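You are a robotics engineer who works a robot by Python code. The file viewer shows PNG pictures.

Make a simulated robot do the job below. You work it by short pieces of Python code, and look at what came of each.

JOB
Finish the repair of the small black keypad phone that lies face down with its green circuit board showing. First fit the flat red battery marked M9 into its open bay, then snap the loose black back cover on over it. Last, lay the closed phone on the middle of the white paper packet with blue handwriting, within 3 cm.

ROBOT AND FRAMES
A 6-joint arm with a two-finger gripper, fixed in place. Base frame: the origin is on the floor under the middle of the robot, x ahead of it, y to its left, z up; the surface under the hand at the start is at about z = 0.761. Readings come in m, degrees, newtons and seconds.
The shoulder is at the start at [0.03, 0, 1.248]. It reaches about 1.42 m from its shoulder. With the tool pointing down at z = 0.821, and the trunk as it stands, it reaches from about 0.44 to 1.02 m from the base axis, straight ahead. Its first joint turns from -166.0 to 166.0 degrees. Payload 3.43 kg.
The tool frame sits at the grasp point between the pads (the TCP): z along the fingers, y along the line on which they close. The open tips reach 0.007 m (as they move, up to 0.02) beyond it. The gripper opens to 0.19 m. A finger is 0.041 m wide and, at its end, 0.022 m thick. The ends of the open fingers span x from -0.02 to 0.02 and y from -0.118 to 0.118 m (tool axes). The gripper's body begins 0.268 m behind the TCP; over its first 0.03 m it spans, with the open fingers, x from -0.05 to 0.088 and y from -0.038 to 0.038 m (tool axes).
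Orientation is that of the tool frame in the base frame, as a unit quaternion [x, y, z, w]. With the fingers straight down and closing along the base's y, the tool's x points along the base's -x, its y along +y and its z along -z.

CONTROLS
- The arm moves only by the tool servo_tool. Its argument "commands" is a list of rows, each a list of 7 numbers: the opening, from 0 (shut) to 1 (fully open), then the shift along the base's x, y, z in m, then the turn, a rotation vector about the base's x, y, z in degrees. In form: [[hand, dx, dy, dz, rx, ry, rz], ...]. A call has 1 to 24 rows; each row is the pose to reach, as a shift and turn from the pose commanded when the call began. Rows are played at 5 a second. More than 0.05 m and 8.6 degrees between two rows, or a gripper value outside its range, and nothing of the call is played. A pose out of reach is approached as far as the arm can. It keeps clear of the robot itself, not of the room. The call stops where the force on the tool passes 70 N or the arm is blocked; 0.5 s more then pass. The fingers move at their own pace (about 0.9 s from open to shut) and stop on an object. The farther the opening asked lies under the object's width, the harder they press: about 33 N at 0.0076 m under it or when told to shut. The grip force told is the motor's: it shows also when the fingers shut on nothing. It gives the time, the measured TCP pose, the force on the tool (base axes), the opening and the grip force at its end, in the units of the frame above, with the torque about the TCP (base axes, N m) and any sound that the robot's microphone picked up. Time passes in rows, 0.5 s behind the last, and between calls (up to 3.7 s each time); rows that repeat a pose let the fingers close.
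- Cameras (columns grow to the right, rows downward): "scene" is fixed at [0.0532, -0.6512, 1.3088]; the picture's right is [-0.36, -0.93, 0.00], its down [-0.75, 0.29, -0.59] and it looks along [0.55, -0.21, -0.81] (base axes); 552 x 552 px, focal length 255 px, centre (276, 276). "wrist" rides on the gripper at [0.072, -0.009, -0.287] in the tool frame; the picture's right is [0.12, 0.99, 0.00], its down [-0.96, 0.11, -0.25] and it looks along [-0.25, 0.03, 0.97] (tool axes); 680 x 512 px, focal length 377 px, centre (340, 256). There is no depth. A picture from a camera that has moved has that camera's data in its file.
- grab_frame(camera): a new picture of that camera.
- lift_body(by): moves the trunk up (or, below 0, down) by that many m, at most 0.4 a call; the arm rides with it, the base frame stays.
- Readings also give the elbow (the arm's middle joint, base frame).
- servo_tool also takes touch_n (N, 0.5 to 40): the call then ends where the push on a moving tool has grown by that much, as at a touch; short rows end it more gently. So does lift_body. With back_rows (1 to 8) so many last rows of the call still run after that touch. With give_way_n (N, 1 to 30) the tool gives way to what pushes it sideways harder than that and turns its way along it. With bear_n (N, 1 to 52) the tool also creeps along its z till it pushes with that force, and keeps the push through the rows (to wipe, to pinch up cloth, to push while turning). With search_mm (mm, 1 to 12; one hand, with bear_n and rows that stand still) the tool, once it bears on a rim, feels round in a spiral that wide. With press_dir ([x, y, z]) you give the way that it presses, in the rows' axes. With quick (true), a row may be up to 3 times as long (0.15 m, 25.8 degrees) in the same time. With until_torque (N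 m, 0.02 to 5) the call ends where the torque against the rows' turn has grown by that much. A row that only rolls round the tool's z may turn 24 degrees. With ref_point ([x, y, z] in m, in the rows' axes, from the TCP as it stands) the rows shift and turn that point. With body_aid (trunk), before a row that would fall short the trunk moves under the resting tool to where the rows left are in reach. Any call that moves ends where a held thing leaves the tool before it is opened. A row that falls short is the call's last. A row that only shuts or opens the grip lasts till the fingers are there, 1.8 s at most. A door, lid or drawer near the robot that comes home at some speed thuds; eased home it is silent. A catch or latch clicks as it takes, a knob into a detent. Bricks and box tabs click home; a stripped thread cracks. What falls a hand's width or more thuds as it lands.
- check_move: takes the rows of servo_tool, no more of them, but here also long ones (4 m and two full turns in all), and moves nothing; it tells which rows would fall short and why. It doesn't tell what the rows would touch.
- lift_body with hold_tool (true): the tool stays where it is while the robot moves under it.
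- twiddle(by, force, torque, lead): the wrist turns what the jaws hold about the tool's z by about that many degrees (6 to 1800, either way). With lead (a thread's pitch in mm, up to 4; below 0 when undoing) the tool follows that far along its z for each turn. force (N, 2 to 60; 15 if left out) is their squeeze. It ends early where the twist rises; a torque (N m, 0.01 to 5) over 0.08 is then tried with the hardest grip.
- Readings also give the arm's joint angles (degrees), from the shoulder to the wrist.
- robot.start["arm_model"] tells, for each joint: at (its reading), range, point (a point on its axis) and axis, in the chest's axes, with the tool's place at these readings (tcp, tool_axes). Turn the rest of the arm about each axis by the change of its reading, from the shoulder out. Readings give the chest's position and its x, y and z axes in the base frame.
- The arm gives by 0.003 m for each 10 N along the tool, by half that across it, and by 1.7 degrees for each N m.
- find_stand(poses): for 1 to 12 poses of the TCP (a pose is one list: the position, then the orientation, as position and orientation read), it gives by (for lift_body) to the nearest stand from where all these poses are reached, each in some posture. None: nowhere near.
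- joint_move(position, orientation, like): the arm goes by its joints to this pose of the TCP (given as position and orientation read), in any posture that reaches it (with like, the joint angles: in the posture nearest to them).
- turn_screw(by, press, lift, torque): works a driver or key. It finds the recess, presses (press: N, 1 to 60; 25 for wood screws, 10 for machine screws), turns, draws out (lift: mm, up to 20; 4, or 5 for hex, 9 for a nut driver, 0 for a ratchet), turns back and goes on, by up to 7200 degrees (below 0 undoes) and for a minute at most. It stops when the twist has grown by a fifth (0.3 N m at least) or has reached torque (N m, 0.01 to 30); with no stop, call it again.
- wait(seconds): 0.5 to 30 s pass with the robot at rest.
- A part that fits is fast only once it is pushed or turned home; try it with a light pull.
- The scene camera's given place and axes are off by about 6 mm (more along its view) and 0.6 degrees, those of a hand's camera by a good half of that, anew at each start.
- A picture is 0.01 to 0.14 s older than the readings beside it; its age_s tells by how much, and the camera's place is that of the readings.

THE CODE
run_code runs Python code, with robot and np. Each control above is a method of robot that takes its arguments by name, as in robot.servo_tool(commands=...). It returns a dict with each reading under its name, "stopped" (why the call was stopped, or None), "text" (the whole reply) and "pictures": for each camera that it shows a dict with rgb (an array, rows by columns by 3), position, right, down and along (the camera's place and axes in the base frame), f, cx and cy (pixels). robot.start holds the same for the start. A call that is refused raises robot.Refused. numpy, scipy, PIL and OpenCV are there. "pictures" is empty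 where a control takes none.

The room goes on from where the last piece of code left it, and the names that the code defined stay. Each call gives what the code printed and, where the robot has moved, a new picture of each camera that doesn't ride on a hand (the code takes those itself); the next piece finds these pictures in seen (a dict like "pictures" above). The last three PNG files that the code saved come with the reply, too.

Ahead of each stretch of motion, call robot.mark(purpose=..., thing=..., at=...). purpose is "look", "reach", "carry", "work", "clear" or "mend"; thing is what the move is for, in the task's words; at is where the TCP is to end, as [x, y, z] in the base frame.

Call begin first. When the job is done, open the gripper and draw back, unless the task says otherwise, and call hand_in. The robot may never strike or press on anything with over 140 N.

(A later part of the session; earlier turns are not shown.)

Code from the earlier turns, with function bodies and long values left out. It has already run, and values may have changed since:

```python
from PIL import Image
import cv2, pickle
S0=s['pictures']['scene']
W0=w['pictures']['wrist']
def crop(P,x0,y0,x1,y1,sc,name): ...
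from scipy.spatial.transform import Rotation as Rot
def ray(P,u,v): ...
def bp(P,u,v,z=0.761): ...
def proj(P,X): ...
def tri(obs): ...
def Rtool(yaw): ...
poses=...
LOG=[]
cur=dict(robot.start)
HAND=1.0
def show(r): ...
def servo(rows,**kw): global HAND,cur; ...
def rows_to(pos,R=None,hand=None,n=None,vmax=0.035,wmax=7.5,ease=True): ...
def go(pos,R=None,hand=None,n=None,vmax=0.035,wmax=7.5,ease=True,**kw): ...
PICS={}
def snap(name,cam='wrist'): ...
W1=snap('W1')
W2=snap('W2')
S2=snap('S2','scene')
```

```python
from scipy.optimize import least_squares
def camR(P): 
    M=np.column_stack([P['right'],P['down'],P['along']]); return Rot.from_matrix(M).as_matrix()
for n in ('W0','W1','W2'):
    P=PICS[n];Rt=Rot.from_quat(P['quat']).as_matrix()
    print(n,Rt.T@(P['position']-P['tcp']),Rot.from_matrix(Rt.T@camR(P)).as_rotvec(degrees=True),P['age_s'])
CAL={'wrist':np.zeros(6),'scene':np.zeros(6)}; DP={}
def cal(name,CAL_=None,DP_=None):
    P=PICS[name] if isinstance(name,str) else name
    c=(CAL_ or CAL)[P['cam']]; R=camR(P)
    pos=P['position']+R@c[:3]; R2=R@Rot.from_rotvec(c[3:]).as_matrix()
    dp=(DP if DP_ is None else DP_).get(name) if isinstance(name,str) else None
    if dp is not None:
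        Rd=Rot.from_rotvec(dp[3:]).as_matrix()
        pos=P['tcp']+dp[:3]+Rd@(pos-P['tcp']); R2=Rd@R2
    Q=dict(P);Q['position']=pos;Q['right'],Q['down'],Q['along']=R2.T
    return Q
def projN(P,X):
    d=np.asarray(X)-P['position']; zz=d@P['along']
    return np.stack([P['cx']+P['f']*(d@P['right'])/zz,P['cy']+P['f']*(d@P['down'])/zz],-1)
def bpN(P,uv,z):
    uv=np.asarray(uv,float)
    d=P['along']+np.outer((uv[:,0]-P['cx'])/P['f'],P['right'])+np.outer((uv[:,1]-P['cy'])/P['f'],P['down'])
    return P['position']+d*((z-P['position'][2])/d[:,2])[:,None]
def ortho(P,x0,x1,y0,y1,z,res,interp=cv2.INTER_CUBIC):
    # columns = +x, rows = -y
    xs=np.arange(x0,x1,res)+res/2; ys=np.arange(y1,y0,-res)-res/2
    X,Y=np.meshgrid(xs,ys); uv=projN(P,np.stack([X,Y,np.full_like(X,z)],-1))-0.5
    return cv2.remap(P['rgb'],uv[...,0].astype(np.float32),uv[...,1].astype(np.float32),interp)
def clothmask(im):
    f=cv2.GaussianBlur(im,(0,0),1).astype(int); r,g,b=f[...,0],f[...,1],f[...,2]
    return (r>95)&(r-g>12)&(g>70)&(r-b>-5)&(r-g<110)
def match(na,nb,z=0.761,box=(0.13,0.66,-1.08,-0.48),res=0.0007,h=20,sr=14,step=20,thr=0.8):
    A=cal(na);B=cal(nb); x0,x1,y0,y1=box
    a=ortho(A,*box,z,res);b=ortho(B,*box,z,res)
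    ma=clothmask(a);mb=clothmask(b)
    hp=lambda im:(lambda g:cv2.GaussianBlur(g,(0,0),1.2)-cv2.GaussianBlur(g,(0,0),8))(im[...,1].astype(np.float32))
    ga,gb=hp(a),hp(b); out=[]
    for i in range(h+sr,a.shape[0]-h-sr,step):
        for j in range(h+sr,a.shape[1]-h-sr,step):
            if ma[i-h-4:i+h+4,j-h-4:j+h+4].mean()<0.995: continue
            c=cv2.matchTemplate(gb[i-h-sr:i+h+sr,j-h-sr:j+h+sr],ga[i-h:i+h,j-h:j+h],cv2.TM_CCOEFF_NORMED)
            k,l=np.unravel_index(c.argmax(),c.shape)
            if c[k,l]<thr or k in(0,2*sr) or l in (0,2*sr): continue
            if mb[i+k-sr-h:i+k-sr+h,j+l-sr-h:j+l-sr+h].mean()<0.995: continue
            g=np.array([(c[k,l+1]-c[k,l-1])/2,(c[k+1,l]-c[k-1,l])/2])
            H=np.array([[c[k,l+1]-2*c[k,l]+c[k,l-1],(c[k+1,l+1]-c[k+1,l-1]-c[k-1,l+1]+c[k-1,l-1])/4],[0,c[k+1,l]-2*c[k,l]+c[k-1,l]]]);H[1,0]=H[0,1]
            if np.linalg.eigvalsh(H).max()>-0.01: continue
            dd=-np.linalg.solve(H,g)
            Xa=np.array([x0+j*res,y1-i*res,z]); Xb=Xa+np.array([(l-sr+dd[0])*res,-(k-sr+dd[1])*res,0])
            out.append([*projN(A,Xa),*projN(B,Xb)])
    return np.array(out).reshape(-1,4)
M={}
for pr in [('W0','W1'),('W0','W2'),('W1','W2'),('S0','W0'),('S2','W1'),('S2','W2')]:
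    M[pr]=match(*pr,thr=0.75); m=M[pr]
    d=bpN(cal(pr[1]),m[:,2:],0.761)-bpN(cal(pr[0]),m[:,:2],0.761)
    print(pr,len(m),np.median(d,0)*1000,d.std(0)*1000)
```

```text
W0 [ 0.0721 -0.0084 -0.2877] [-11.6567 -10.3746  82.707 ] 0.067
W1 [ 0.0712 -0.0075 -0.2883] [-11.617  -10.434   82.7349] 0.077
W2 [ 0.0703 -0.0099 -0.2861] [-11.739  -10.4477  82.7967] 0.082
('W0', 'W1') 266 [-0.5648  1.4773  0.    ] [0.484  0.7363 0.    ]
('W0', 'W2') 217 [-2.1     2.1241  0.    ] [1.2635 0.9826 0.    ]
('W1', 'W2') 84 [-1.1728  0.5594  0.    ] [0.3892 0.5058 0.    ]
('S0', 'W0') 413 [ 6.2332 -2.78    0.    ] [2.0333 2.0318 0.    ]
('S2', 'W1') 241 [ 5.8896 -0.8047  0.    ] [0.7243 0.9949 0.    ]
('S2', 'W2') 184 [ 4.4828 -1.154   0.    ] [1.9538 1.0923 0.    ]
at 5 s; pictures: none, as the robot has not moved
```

```python
W2b=snap('W2b'); print(W2['position'],W2b['position'],W2['along'],W2b['along'],cur['position'])
ZT=0.761
def solve(M,sp=0.0004,sr=0.04,verbose=True,extra=None,zprior=(0.761,0.002)):
    global CAL,DP,ZT
    names=sorted({n for pr in M for n in pr if PICS[n]['cam']=='wrist'})
    def unpack(x):
        C={'wrist':x[:6],'scene':x[6:12]}; D={n:x[13+6*i:19+6*i] for i,n in enumerate(names)}
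        return C,D,x[12]+0.761
    def f(x):
        C,D,z=unpack(x); cams={n:cal(n,C,D) for pr in M for n in pr}; r=[]
        for (a,b),m in M.items():
            if len(m)==0: continue
            sig=0.0004 if 'S' not in a+b else 0.0007
            e=(bpN(cams[a],m[:,:2],z)-bpN(cams[b],m[:,2:],z))[:,:2].ravel()/sig
            r.append(np.sign(e)*np.sqrt(2*(np.sqrt(1+e*e)-1)))
        r+= [x[:3]/0.0025,x[3:6]/np.radians(0.3),x[6:9]/0.006,x[9:12]/np.radians(0.6),[(z-zprior[0])/zprior[1]]]
        for n in names: r+=[D[n][:3]/sp,D[n][3:]/np.radians(sr)]
        if extra: r.append(extra(C,D,z))
        return np.concatenate(r)
    s=least_squares(f,np.zeros(13+6*len(names)),x_scale=1e-3)
    CAL,DP,ZT=unpack(s.x); cov=np.linalg.inv(s.jac.T@s.jac); sd=np.sqrt(np.diag(cov))
    if verbose:
        print('wrist',CAL['wrist'][:3]*1e3,np.degrees(CAL['wrist'][3:]),'sd',sd[:3]*1e3,np.degrees(sd[3:6]))
        print('scene',CAL['scene'][:3]*1e3,np.degrees(CAL['scene'][3:]),'z',ZT,sd[12])
        for n in names: print(n,DP[n][:3]*1e3,np.degrees(DP[n][3:]))
        for pr,m in M.items():
            if len(m)==0: continue
            d=bpN(cal(pr[1]),m[:,2:],ZT)-bpN(cal(pr[0]),m[:,:2],ZT)
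            print(pr,len(m),np.median(d,0)[:2]*1000,1.48*np.median(abs(d),0)[:2]*1000)
solve(M)
for pr in list(M): M[pr]=match(*pr,z=ZT,thr=0.78,sr=5)
solve(M)
```

```text
[ 0.2941 -0.7557  1.1172] [ 0.2941 -0.7557  1.1172] [ 0.0345 -0.2446 -0.969 ] [ 0.0345 -0.2446 -0.969 ] [0.3056, -0.8254, 0.831]
wrist [-3.2972 -0.2292  3.7284] [0.1244 0.4208 0.3598] sd [0.5738 0.7042 1.6738] [0.0349 0.0731 0.2374]
scene [ 0.4825 -7.1374  4.1153] [-0.3422  0.0232  0.6264] z 0.7632143384766116 0.0016593026243445425
W0 [ 0.0145  0.2486 -0.5019] [ 0.0972 -0.0961 -0.0244]
W1 [-0.1233 -0.4558 -0.2486] [0.0607 0.0612 0.0379]
W2 [0.076  0.2226 0.658 ] [ 0.0121  0.0843 -0.0172]
('W0', 'W1') 266 [ 0.0229 -0.0072] [0.0615 0.053 ]
('W0', 'W2') 217 [-0.0051  0.0102] [0.1377 0.1178]
('W1', 'W2') 84 [ 0.0318 -0.0438] [0.0784 0.0734]
('S0', 'W0') 413 [0.0102 0.007 ] [0.1716 0.1315]
('S2', 'W1') 241 [ 0.0207 -0.0043] [0.1848 0.1096]
('S2', 'W2') 184 [ 0.0671 -0.0136] [0.2185 0.1308]
wrist [-2.0605 -0.0213  1.9678] [0.0779 0.3714 0.2118] sd [0.5747 0.7073 1.6765] [0.0346 0.0725 0.24  ]
scene [-0.0994 -7.3498  1.3666] [-0.2898  0.005   0.4635] z 0.7618072699408115 0.0016603618421457383
W0 [ 0.0678  0.331  -0.2784] [ 0.0606 -0.0575 -0.0245]
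W1 [-0.3057 -0.5369 -0.2063] [0.0558 0.0537 0.0418]
W2 [0.2101 0.2166 0.4382] [-0.0181  0.052  -0.0191]
('W0', 'W1') 272 [ 0.0165 -0.015 ] [0.045  0.0696]
('W0', 'W2') 203 [0.0075 0.0072] [0.0822 0.0958]
('W1', 'W2') 83 [ 0.023  -0.0407] [0.0857 0.0755]
('S0', 'W0') 412 [0.0112 0.0149] [0.1169 0.1111]
('S2', 'W1') 256 [ 0.025  -0.0081] [0.1742 0.0963]
('S2', 'W2') 180 [ 0.0666 -0.0126] [0.2122 0.1325]
at 5 s; pictures: none, as the robot has not moved
```

```python
def omont(names,cx,cy,hw,hh,z,res,fn,gain=1.0,grid=0.01,gamma=1.0,polys=None):
    ims=[]
    for n in names:
        im=ortho(cal(n),cx-hw,cx+hw,cy-hh,cy+hh,z,res,cv2.INTER_LANCZOS4).astype(float)
        im=np.clip(255*(im/255)**gamma*gain,0,255).astype(np.uint8).copy()
        if grid:
            for x in np.arange(np.ceil((cx-hw)/grid)*grid,cx+hw,grid):
                j=int((x-cx+hw)/res); cv2.line(im,(j,0),(j,10),(0,0,255),1); cv2.putText(im,'%d'%round(x*1000),(j-14,24),0,0.4,(0,0,255),1)
            for y in np.arange(np.ceil((cy-hh)/grid)*grid,cy+hh,grid):
                i=int((cy+hh-y)/res); cv2.line(im,(0,i),(10,i),(0,0,255),1); cv2.putText(im,'%d'%round(y*1000),(12,i+4),0,0.4,(0,0,255),1)
        for pl in (polys or []):
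            pl=np.asarray(pl)
            if pl.shape[1]==3: pl=bpN(cal(n),projN(cal(n),pl),z)
            pts=np.stack([(pl[:,0]-cx+hw)/res-0.5,(cy+hh-pl[:,1])/res-0.5],-1)
            cv2.polylines(im,[(pts*16).round().astype(np.int32)],True,(0,255,255),1,cv2.LINE_AA,4)
        cv2.putText(im,n,(im.shape[1]-50,im.shape[0]-10),0,0.6,(255,255,0),2)
        ims.append(im)
    Image.fromarray(np.hstack(ims)).save(fn)
omont(['W1','W2','S0'],0.305,-0.827,0.027,0.037,0.767,0.0001,'a.png',gamma=0.7)
omont(['W0','W1','S2'],0.383,-0.565,0.04,0.068,0.773,0.00014,'b.png',gamma=0.7)
omont(['W0','W2','S0'],0.296,-0.913,0.04,0.068,0.767,0.00014,'c.png',gamma=0.6)
```

```text
at 5 s; pictures: a.png, b.png, c.png
```

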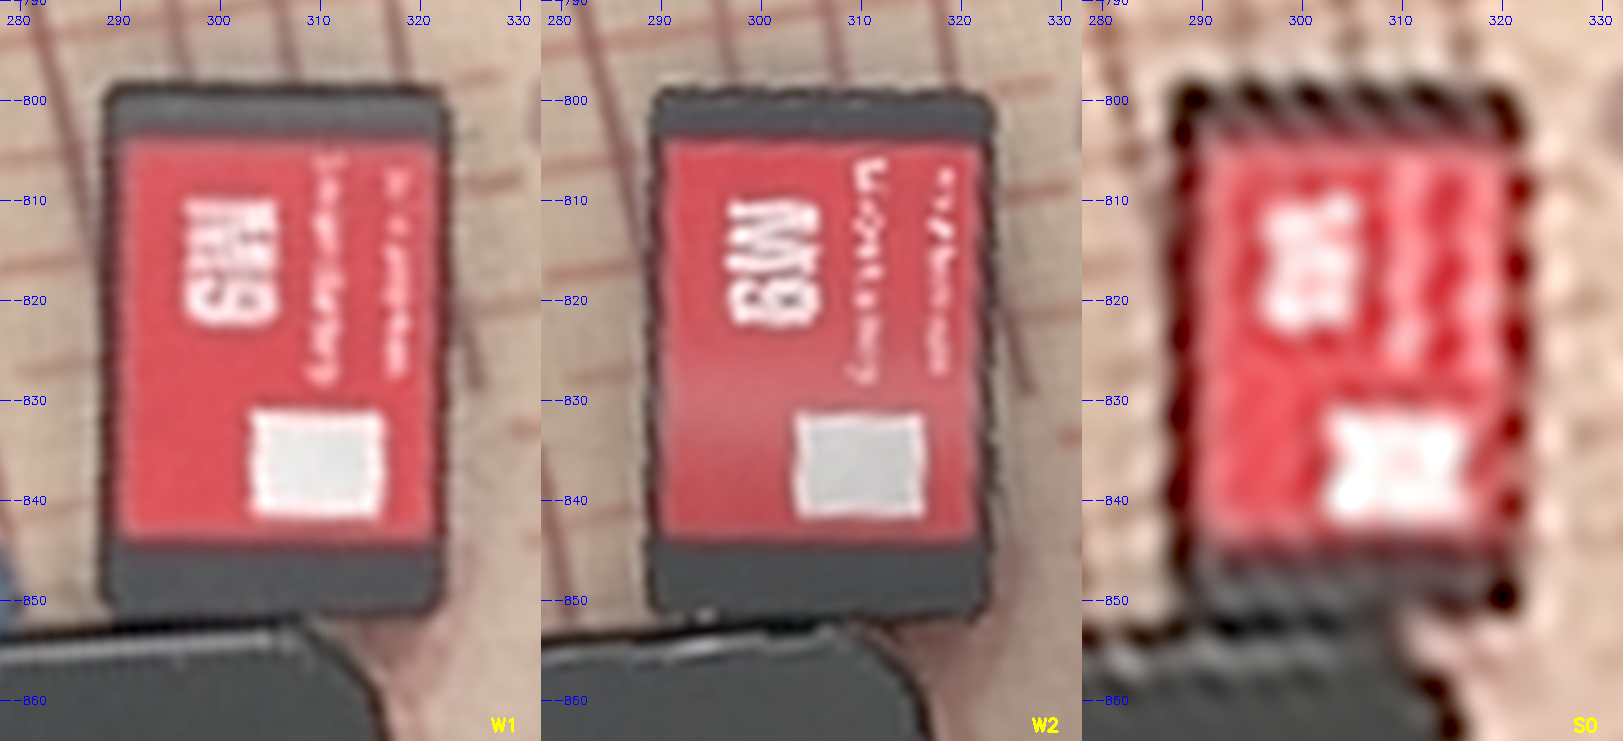

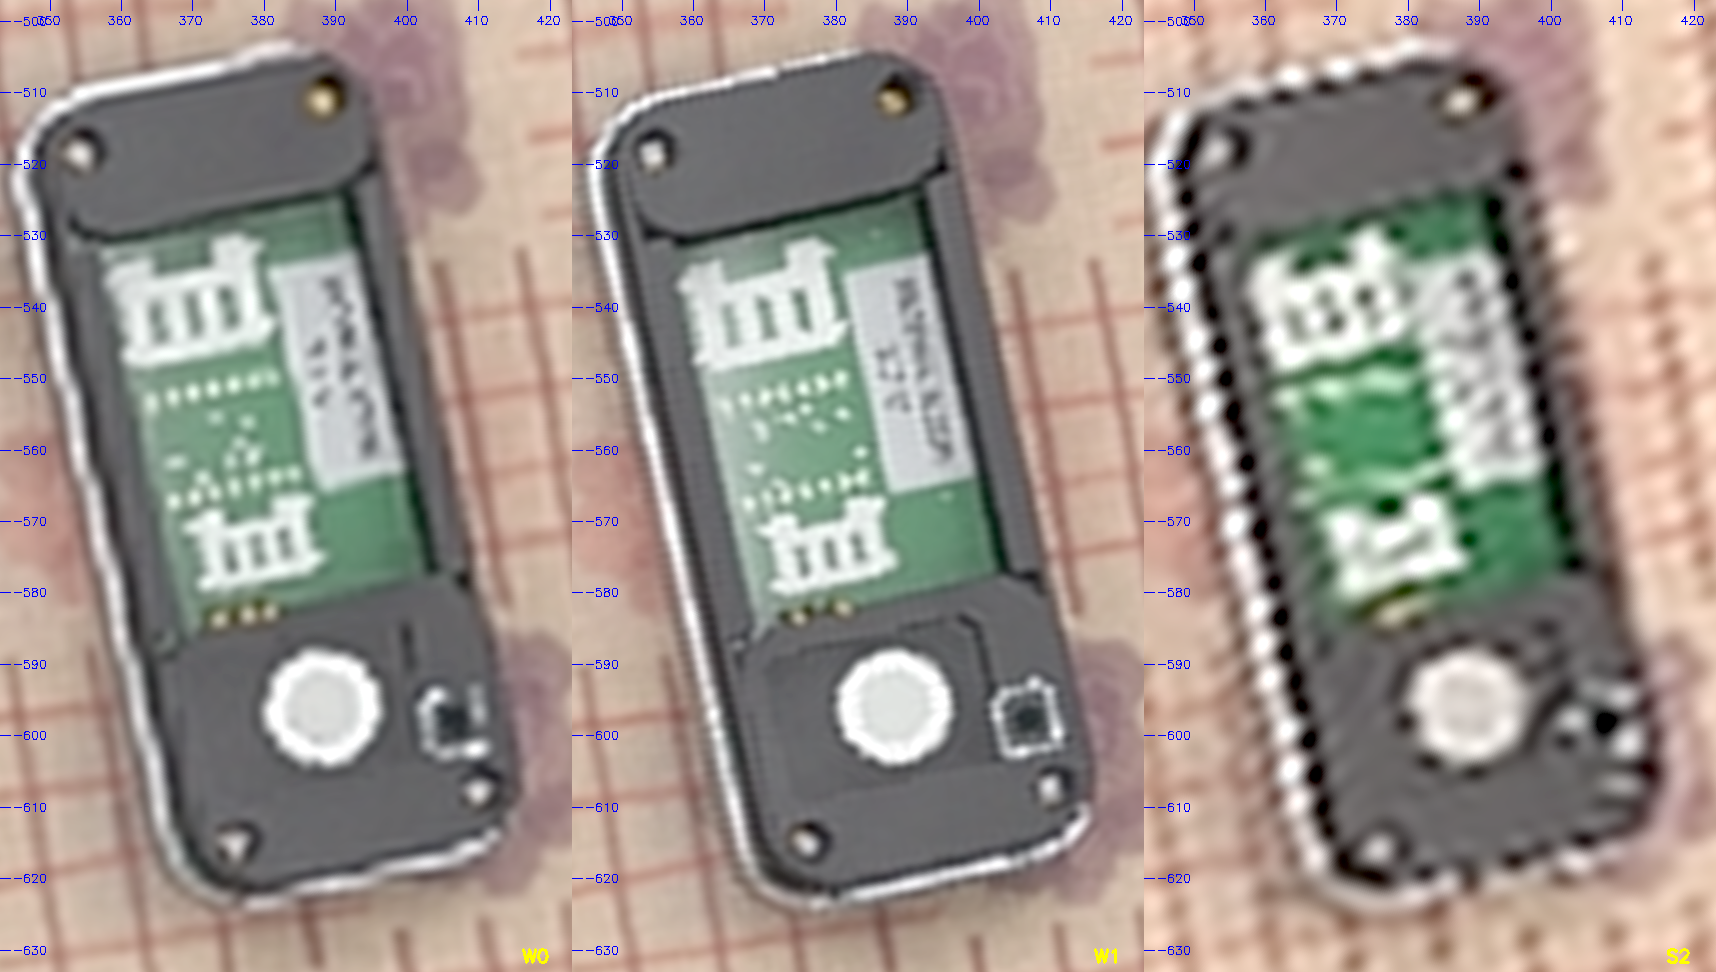

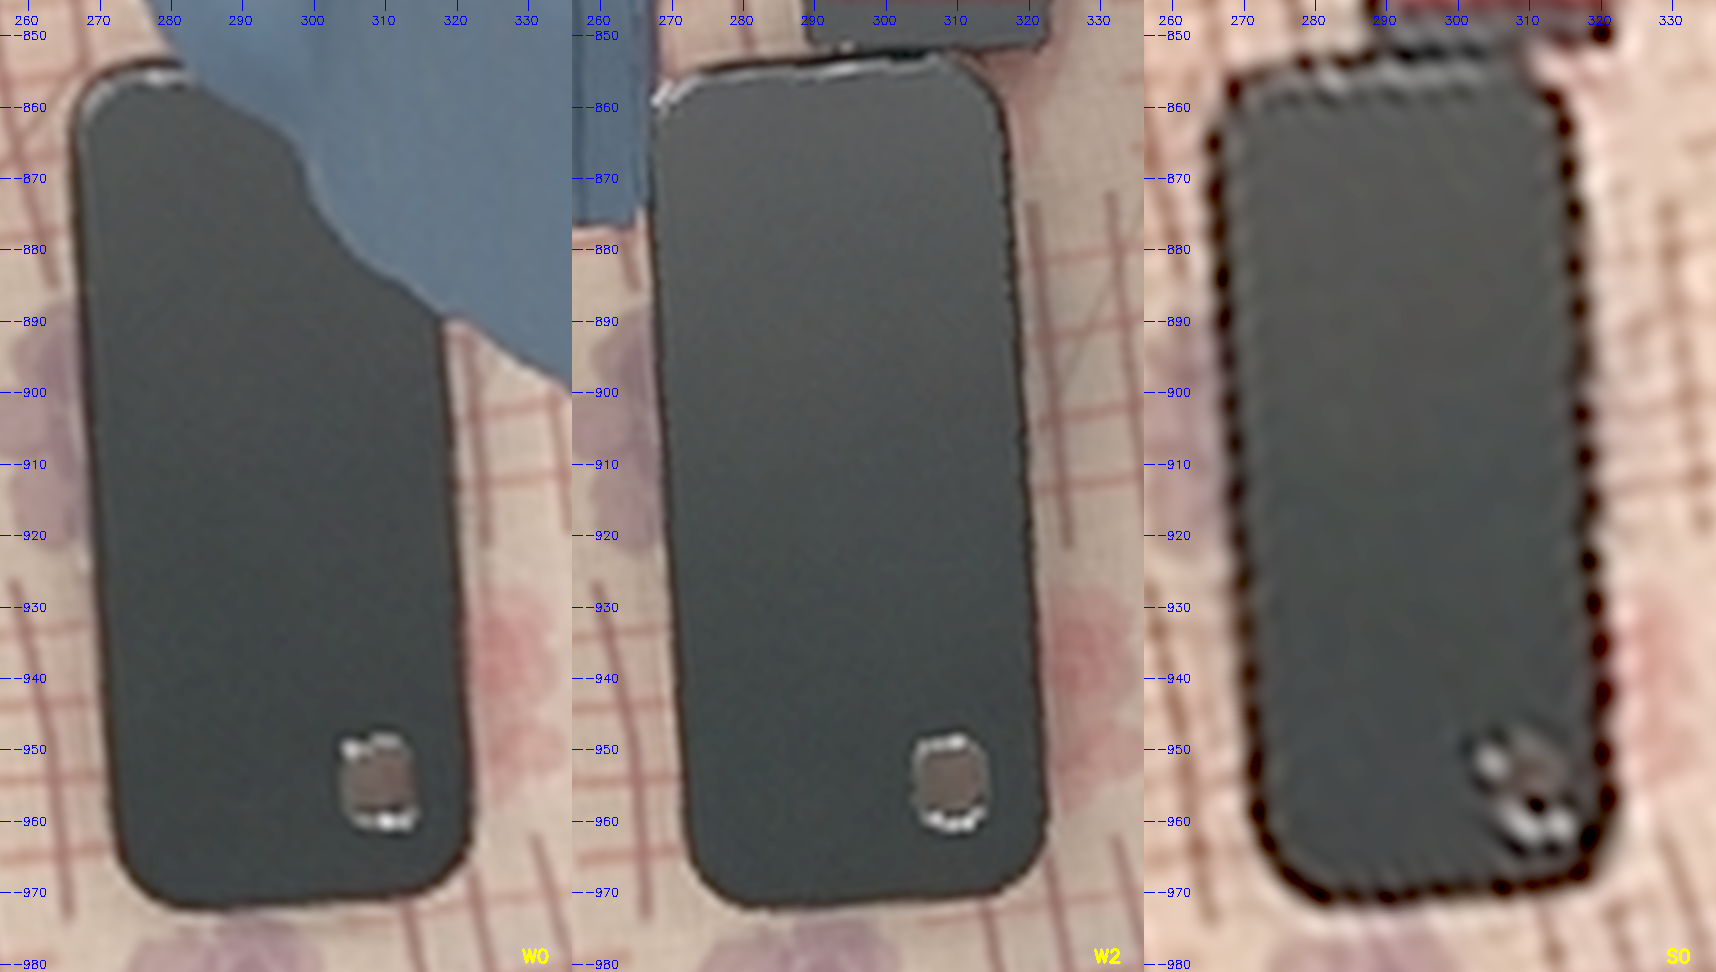

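```python
def height(names,cx,cy,hw,hh,zs=np.arange(0.758,0.782,0.0002),res=0.0003):
    sc=[]
    for z in zs:
        ims=[cv2.GaussianBlur(ortho(cal(n),cx-hw,cx+hw,cy-hh,cy+hh,z,res).astype(np.float32),(0,0),2).mean(2).ravel() for n in names]
        sc.append(np.corrcoef(ims[0],ims[1])[0,1])
    k=int(np.argmax(sc)); return round(zs[k],4),round(sc[k],3)
for lab,a in dict(sim1=(0.370,-0.541,0.010,0.009),sim2=(0.379,-0.574,0.011,0.007),label=(0.388,-0.55,0.007,0.018),spk=(0.388,-0.596,0.011,0.011),scr=(0.388,-0.511,0.004,0.004),scr2=(0.376,-0.615,0.004,0.004)).items():
    print(lab,[height(pr,*a) for pr in (('W0','W1'),('W0','S2'),('W1','S2'))])
print('batt',[height(pr,0.306,-0.826,0.013,0.018) for pr in (('W1','W2'),('W1','S0'),('W2','S0'))])
print('coverhole',[height(pr,0.309,-0.955,0.008,0.009) for pr in (('W0','W2'),('W0','S0'),('W2','S0'))])
crop(W2,270,195,410,305,10,'a.png')
crop(W1,455,135,575,255,10,'b.png')
crop(W2,435,0,525,25,14,'c.png')
```

```text
sim1 [(np.float64(0.7684), np.float64(0.967)), (np.float64(0.7692), np.float64(0.927)), (np.float64(0.769), np.float64(0.898))]
sim2 [(np.float64(0.7692), np.float64(0.973)), (np.float64(0.7698), np.float64(0.928)), (np.float64(0.77), np.float64(0.89))]
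label [(np.float64(0.768), np.float64(0.95)), (np.float64(0.7682), np.float64(0.902)), (np.float64(0.768), np.float64(0.859))]
spk [(np.float64(0.7742), np.float64(0.992)), (np.float64(0.7738), np.float64(0.961)), (np.float64(0.7736), np.float64(0.974))]
scr [(np.float64(0.7716), np.float64(0.867)), (np.float64(0.7706), np.float64(0.979)), (np.float64(0.782), np.float64(0.868))]
scr2 [(np.float64(0.758), np.float64(0.954)), (np.float64(0.7736), np.float64(0.884)), (np.float64(0.7746), np.float64(0.807))]
batt [(np.float64(0.7672), np.float64(0.95)), (np.float64(0.7662), np.float64(0.959)), (np.float64(0.7664), np.float64(0.913))]
coverhole [(np.float64(0.768), np.float64(0.886)), (np.float64(0.761), np.float64(0.679)), (np.float64(0.7694), np.float64(0.599))]
at 5 s; pictures: a.png, b.png, c.png
```

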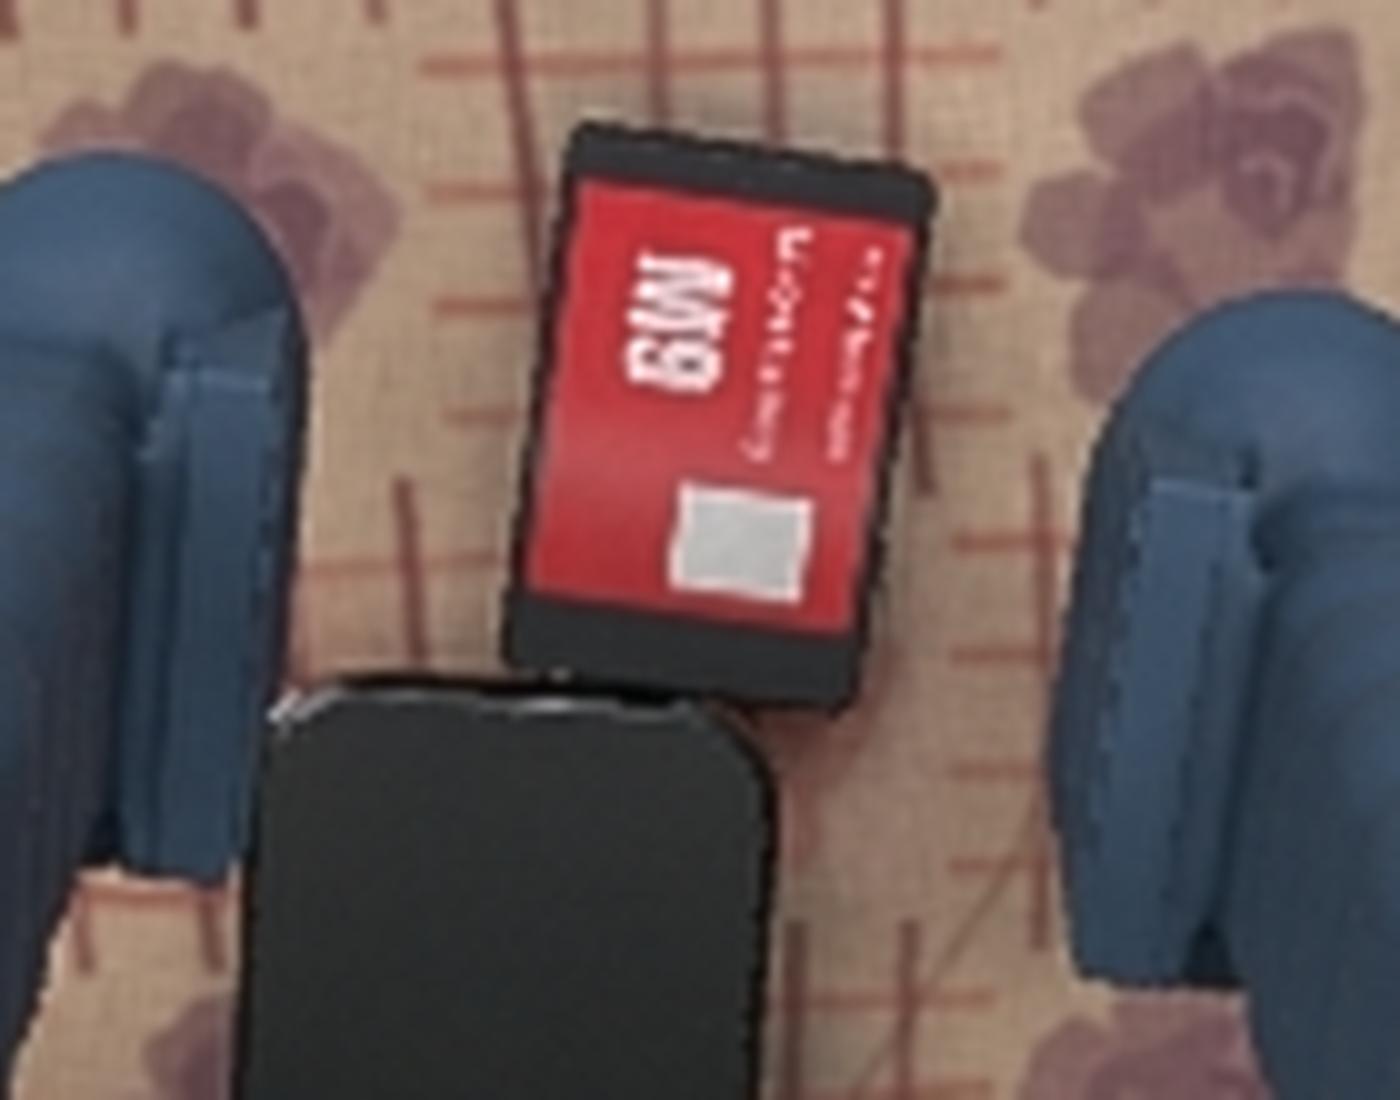

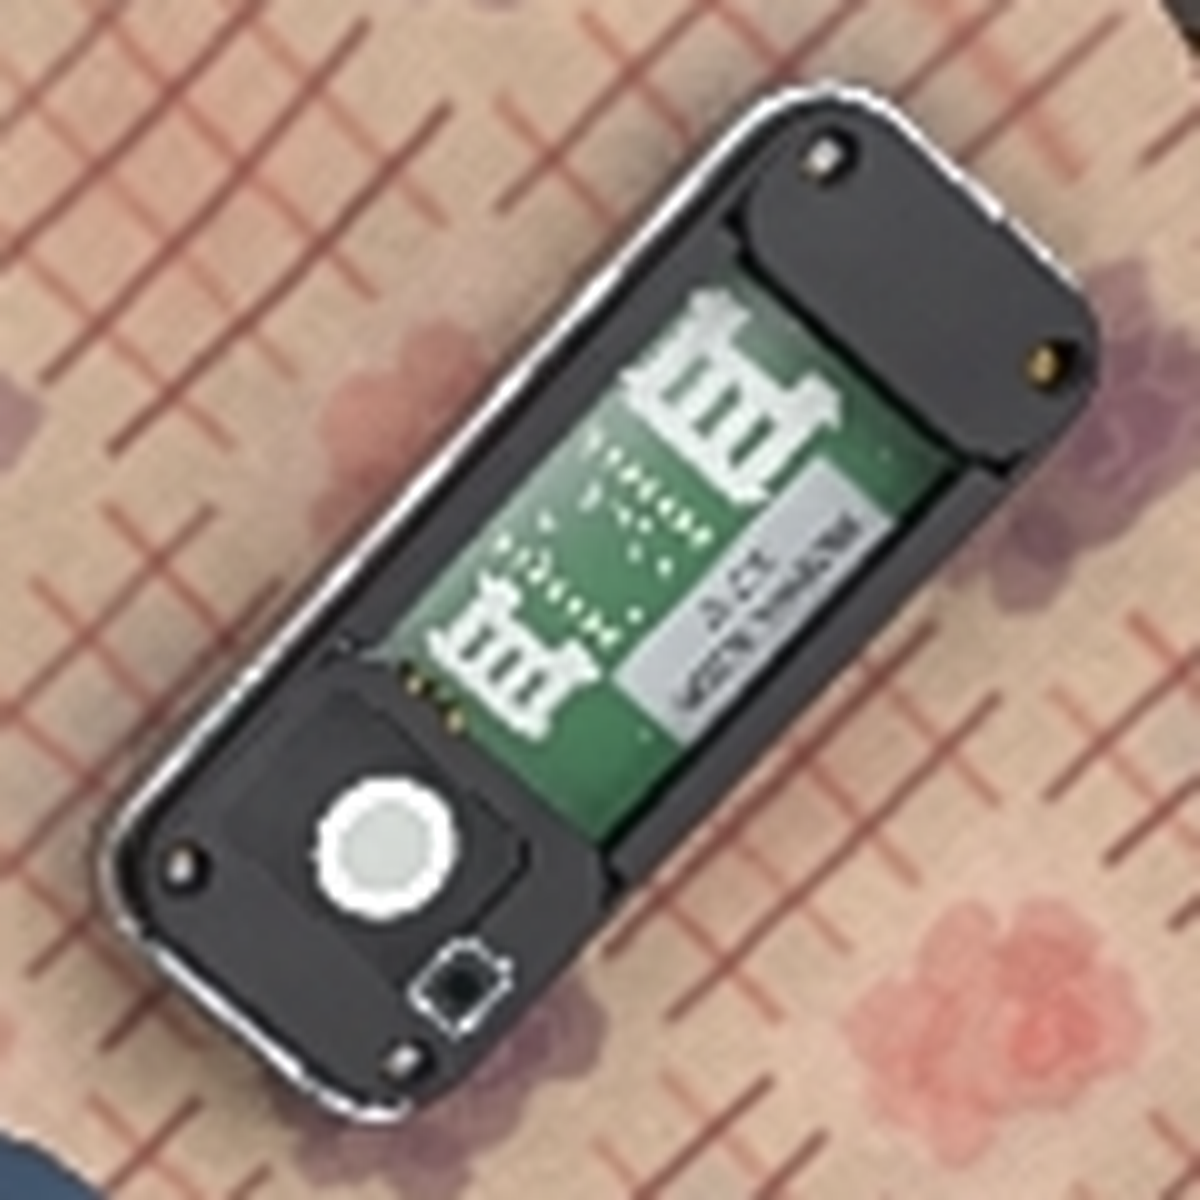

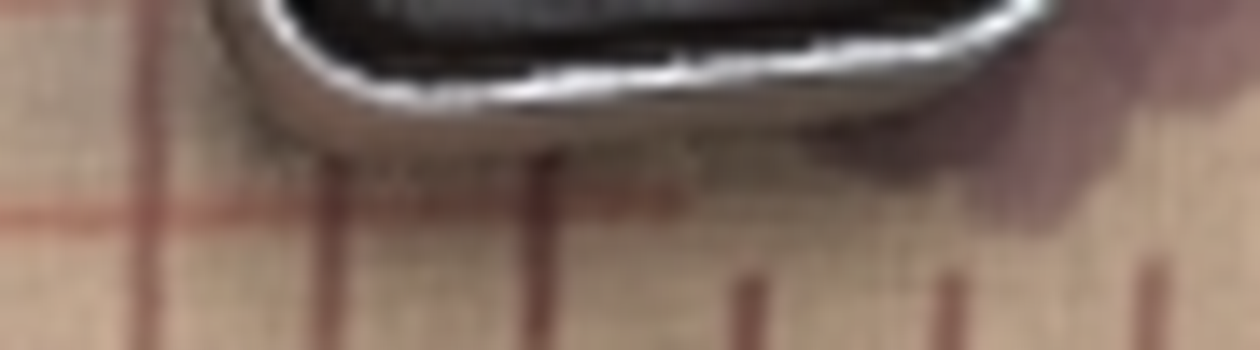

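```python
def toolpts(P,pts):
    return P['tcp']+Rot.from_quat(P['quat']).apply(pts)
def over(n,polys,box,sc,fn,gamma=0.8,cols=None):
    P=cal(n);x0,y0,x1,y1=box
    im=np.array(Image.fromarray(P['rgb'][y0:y1,x0:x1]).resize(((x1-x0)*sc,(y1-y0)*sc),Image.LANCZOS))
    im=(255*(im/255)**gamma).astype(np.uint8).copy()
    for i,pl in enumerate(polys):
        uv=(projN(P,np.asarray(pl))-[x0,y0])*sc-0.5
        cv2.polylines(im,[(uv*16).round().astype(np.int32)],True,cols[i] if cols else (255,255,0),1,cv2.LINE_AA,4)
    Image.fromarray(im).save(fn)
def pads(P,gw,z0=-0.0,z1=0.019):
    return [toolpts(P,[[-0.0205,s*gw/2,z0],[0.0205,s*gw/2,z0],[0.0205,s*gw/2,z1],[-0.0205,s*gw/2,z1]]) for s in(-1,1)]
over('W2',pads(W2,0.0611),(255,195,425,305),8,'a.png')
over('S2',pads(S2,0.0611),(275,260,345,335),14,'b.png')
over('S0',pads(S0,0.1898,-0.013,0.007),(115,250,325,360),7,'c.png')
```

```text
at 5 s; pictures: a.png, b.png, c.png
```

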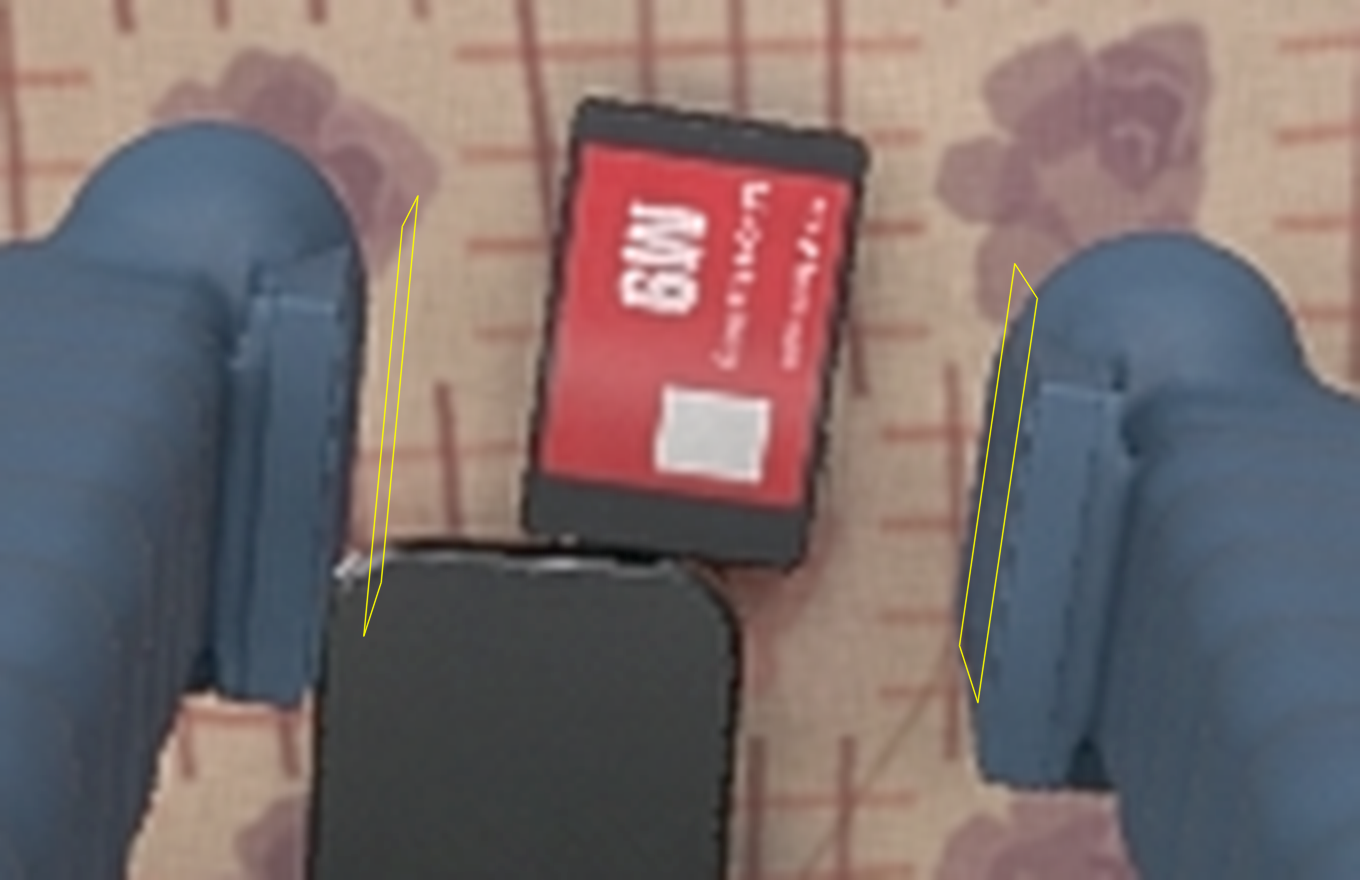

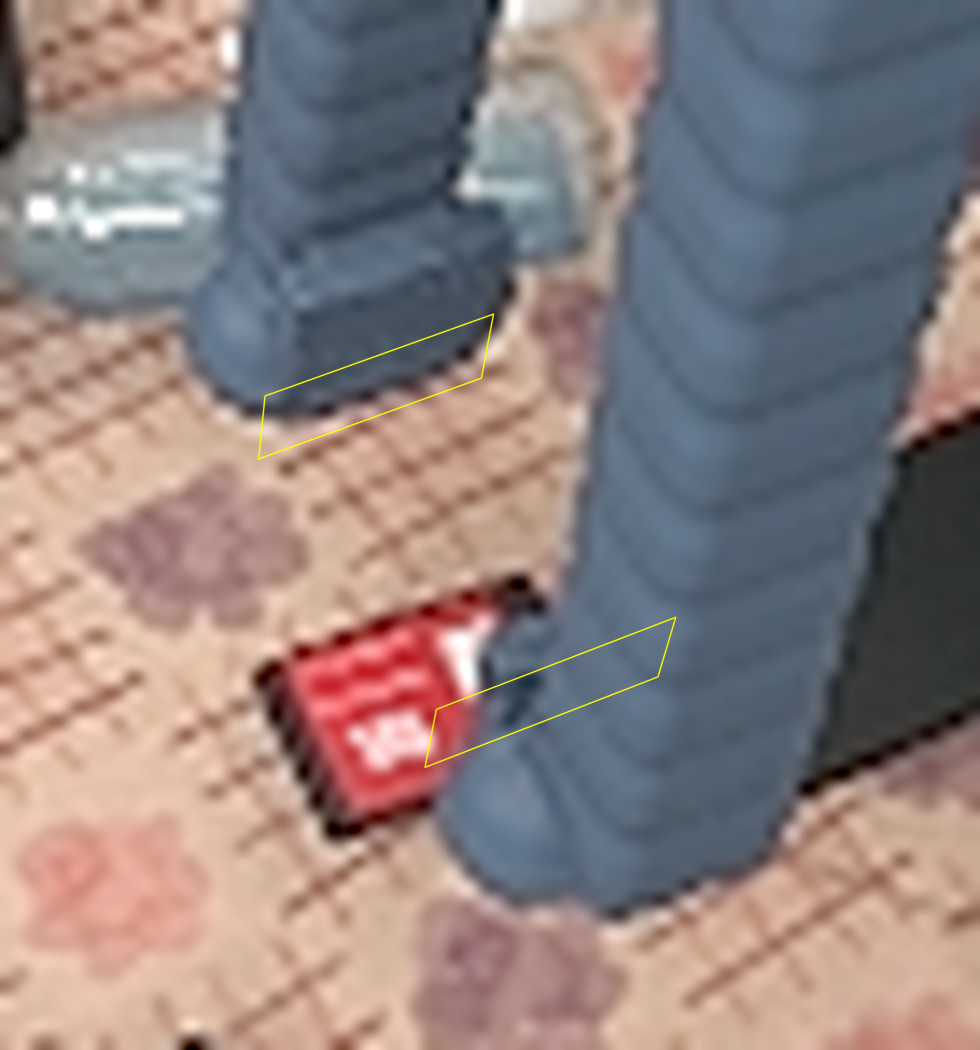

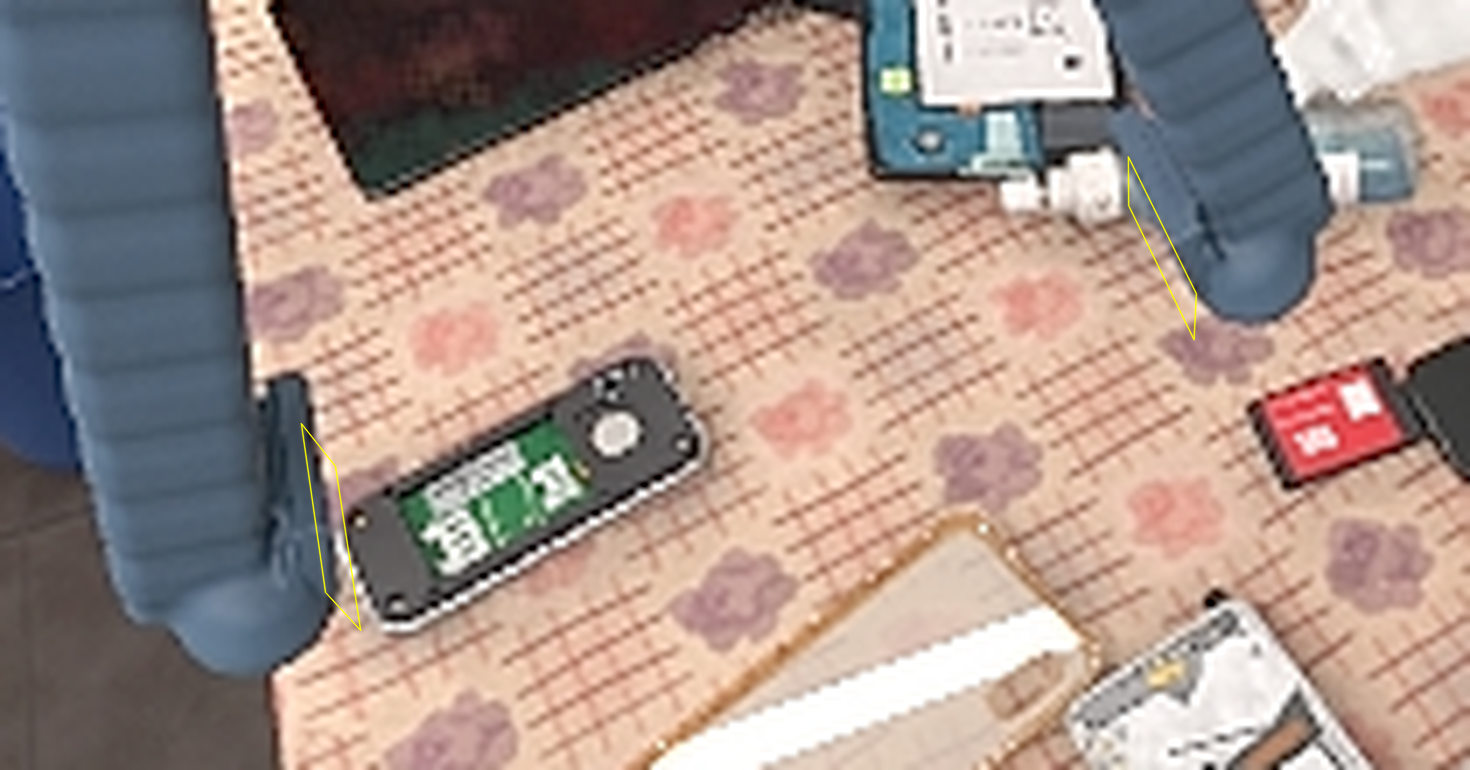

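```python
solve(M,sp=0.00002,sr=0.002)
solve(M,sp=0.0007,sr=0.1)
Rtc=Rot.from_matrix(np.array([Rot.from_quat(PICS[n]['quat']).as_matrix().T@camR(PICS[n]) for n in ('W0','W1','W2')])).mean()
print(Rtc.as_matrix())
for n in ('W0','W1','W2'):
    P=PICS[n]; Rt=Rot.from_matrix(camR(P))*Rtc.inv()
    print(n,P['position']-Rt.apply([0.072,-0.009,-0.287]),P['tcp'],(Rt*Rot.from_quat([0,1,0,0]).inv()).as_euler('xyz',degrees=True))
def in_tool(uv,zt,c=None):
    c=CAL['wrist'] if c is None else c
    R=Rtc.as_matrix(); pos=np.array([0.072,-0.009,-0.287])+R@c[:3]; R2=R@Rot.from_rotvec(c[3:]).as_matrix()
    d=R2@np.array([(uv[0]-340)/W0['f'],(uv[1]-256)/W0['f'],1]); return pos+d*(zt-pos[2])/d[2]
for z in (-0.02,0,0.01):
    print(z,in_tool((255+335/8,195+303/8),z),in_tool((255+1043/8,195+385/8),z),in_tool((255+303/8,195+700/8),z),in_tool((255+985/8,195+780/8),z))
print(in_tool((255+215/8,195+122/8),0.005),in_tool((255+1170/8,195+232/8),0.005))
print(in_tool((255+364/8,195+330/8),0.012),in_tool((255+985/8,195+400/8),0.012))
```

```text
wrist [-5.2488 -1.0072  9.7638] [0.0648 0.4211 1.1458] sd [0.2263 0.3987 1.4396] [0.0142 0.0225 0.052 ]
scene [ 0.1384 -4.3491  9.8581] [-0.3307  0.3426  1.283 ] z 0.7590041799135524 0.0015276587297551392
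W0 [ 0.0907  0.0496 -0.0099] [ 0.0042 -0.0042 -0.0016]
W1 [-0.1917 -0.0215 -0.0773] [-0.0015  0.0077  0.0045]
W2 [ 0.101  -0.0281  0.0875] [-0.0002 -0.0024 -0.0028]
('W0', 'W1') 272 [0.2293 0.0326] [0.3657 0.1267]
('W0', 'W2') 203 [-0.2174  0.0421] [0.4174 0.1854]
('W1', 'W2') 83 [-0.2043 -0.009 ] [0.3473 0.2177]
('S0', 'W0') 412 [-0.0872 -0.0244] [0.2446 0.168 ]
('S2', 'W1') 256 [0.2349 0.0328] [0.3648 0.1208]
('S2', 'W2') 180 [-0.2126 -0.0718] [0.4806 0.2519]
wrist [-2.4804 -0.3347  2.83  ] [0.127  0.4109 0.1452] sd [0.8578 0.9369 1.8413] [0.0646 0.0936 0.2497]
scene [ 0.7865 -7.1693  2.9174] [-0.335  -0.1045  0.435 ] z 0.762586101558609 0.0017737301605600074
W0 [ 0.0586  0.3463 -0.4702] [ 0.1297 -0.1036 -0.0222]
W1 [-0.1728 -0.6236 -0.3075] [0.1035 0.0519 0.0462]
W2 [0.0237 0.3247 0.5581] [ 0.0117  0.1003 -0.0242]
('W0', 'W1') 272 [ 0.0148 -0.0194] [0.0444 0.0607]
('W0', 'W2') 203 [-0.0044  0.0066] [0.089  0.0948]
('W1', 'W2') 83 [ 0.0232 -0.0341] [0.0867 0.0593]
('S0', 'W0') 412 [0.0056 0.0207] [0.1315 0.1234]
('S2', 'W1') 256 [0.0105 0.0013] [0.1794 0.097 ]
('S2', 'W2') 180 [ 0.0678 -0.0189] [0.2098 0.1247]
[[ 0.1181 -0.9622 -0.2455]
 [ 0.993   0.1146  0.0286]
 [ 0.0006 -0.2472  0.969 ]]
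W0 [ 0.2726 -0.6497  0.9612] [ 0.2729 -0.6504  0.9605] [0.0119 0.0369 0.0438]
W1 [ 0.2886 -0.7349  0.9063] [ 0.2872 -0.7353  0.905 ] [ -0.1969   0.0838 -45.0208]
W2 [ 0.3048 -0.8274  0.8302] [ 0.3056 -0.8254  0.831 ] [  0.117    0.0217 -89.079 ]
-0.02 [ 0.0185 -0.0342 -0.02  ] [ 0.0185  0.0294 -0.02  ] [-0.0187 -0.0338 -0.02  ] [-0.0192  0.0296 -0.02  ]
0 [ 0.0145 -0.0359  0.    ] [0.0145 0.0325 0.    ] [-0.0255 -0.0355  0.    ] [-0.0261  0.0327  0.    ]
0.01 [ 0.0125 -0.0368  0.01  ] [0.0125 0.0341 0.01  ] [-0.0289 -0.0363  0.01  ] [-0.0295  0.0342  0.01  ]
[ 0.0297 -0.0493  0.005 ] [0.0299 0.0433 0.005 ]
[ 0.0097 -0.0338  0.012 ] [0.0098 0.0288 0.012 ]
at 5 s; pictures: none, as the robot has not moved
```

```python
def fing(C,D,z):
    c=C['wrist']
    a=[in_tool((255+335/8,195+303/8),-0.02,c),in_tool((255+1043/8,195+385/8),-0.02,c),in_tool((255+303/8,195+700/8),-0.02,c),in_tool((255+985/8,195+780/8),-0.02,c),in_tool((255+364/8,195+330/8),0.012,c),in_tool((255+985/8,195+400/8),0.012,c)]
    a=np.array(a)
    return np.array([(a[0,1]+a[1,1])/2/0.0003,(a[2,1]+a[3,1])/2/0.0003,(a[4,1]+a[5,1])/2/0.0003,(a[0,0]-a[1,0])/0.0003,(a[2,0]-a[3,0])/0.0004,a[:4,0].mean()/0.001])
solve(M,sp=0.0007,sr=0.1,extra=fing,zprior=(0.761,0.001))
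print(fing(CAL,DP,ZT))
def tcp_of(n):
    P=PICS[n]; Q=cal(n); c=CAL['wrist']
    Rc=np.column_stack([Q['right'],Q['down'],Q['along']])@Rot.from_rotvec(c[3:]).as_matrix().T
    Rt=Rot.from_matrix(Rc)*Rtc.inv()
    return Q['position']-Rc@c[:3]-Rt.apply([0.072,-0.009,-0.287]),Rt
def eul(R): return (R*Rot.from_quat([0,1,0,0]).inv()).as_euler('xyz',degrees=True)
for n in ('W0','W1','W2'): p,R=tcp_of(n); print(n,p,eul(R))
print('batt',[height(pr,0.306,-0.826,0.013,0.018) for pr in (('W1','W2'),('W1','S0'),('W2','S0'))])
omont(['W1','W2','S0'],0.305,-0.827,0.027,0.037,ZT+0.005,0.0001,'a.png',gamma=0.7)
```

```text
wrist [-0.4783 -0.1595  1.4051] [ 0.1167  0.4567 -0.0262] sd [0.4199 0.6877 1.4965] [0.0643 0.0794 0.147 ]
scene [-0.0898 -7.7727  0.5079] [-0.3248 -0.2082  0.2806] z 0.7611307575625439 0.0009562052436661168
W0 [ 0.8966 -0.1093 -0.0481] [ 0.1146 -0.1066 -0.0126]
W1 [-0.5003 -0.9082 -0.2181] [0.0984 0.0546 0.056 ]
W2 [-0.4801  1.0485  0.1456] [ 0.0154  0.1005 -0.0138]
('W0', 'W1') 272 [ 0.0145 -0.0191] [0.0448 0.0623]
('W0', 'W2') 203 [-0.003   0.0062] [0.0934 0.1008]
('W1', 'W2') 83 [ 0.0252 -0.0352] [0.0881 0.0624]
('S0', 'W0') 412 [0.0066 0.0204] [0.1264 0.1207]
('S2', 'W1') 256 [0.0136 0.0001] [0.1805 0.0967]
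('S2', 'W2') 180 [ 0.0649 -0.0164] [0.2139 0.1196]
[-0.6291  0.6844 -0.9937 -0.4093  0.7325 -0.2217]
W0 [ 0.2735 -0.6498  0.9611] [ 0.1264 -0.0697  0.0311]
W1 [ 0.2881 -0.7358  0.906 ] [ -0.1659   0.192  -44.9647]
W2 [ 0.3044 -0.8264  0.8303] [  0.0168   0.0387 -89.0928]
batt [(np.float64(0.7666), np.float64(0.958)), (np.float64(0.7654), np.float64(0.963)), (np.float64(0.7658), np.float64(0.923))]
at 5 s; pictures: a.png
```

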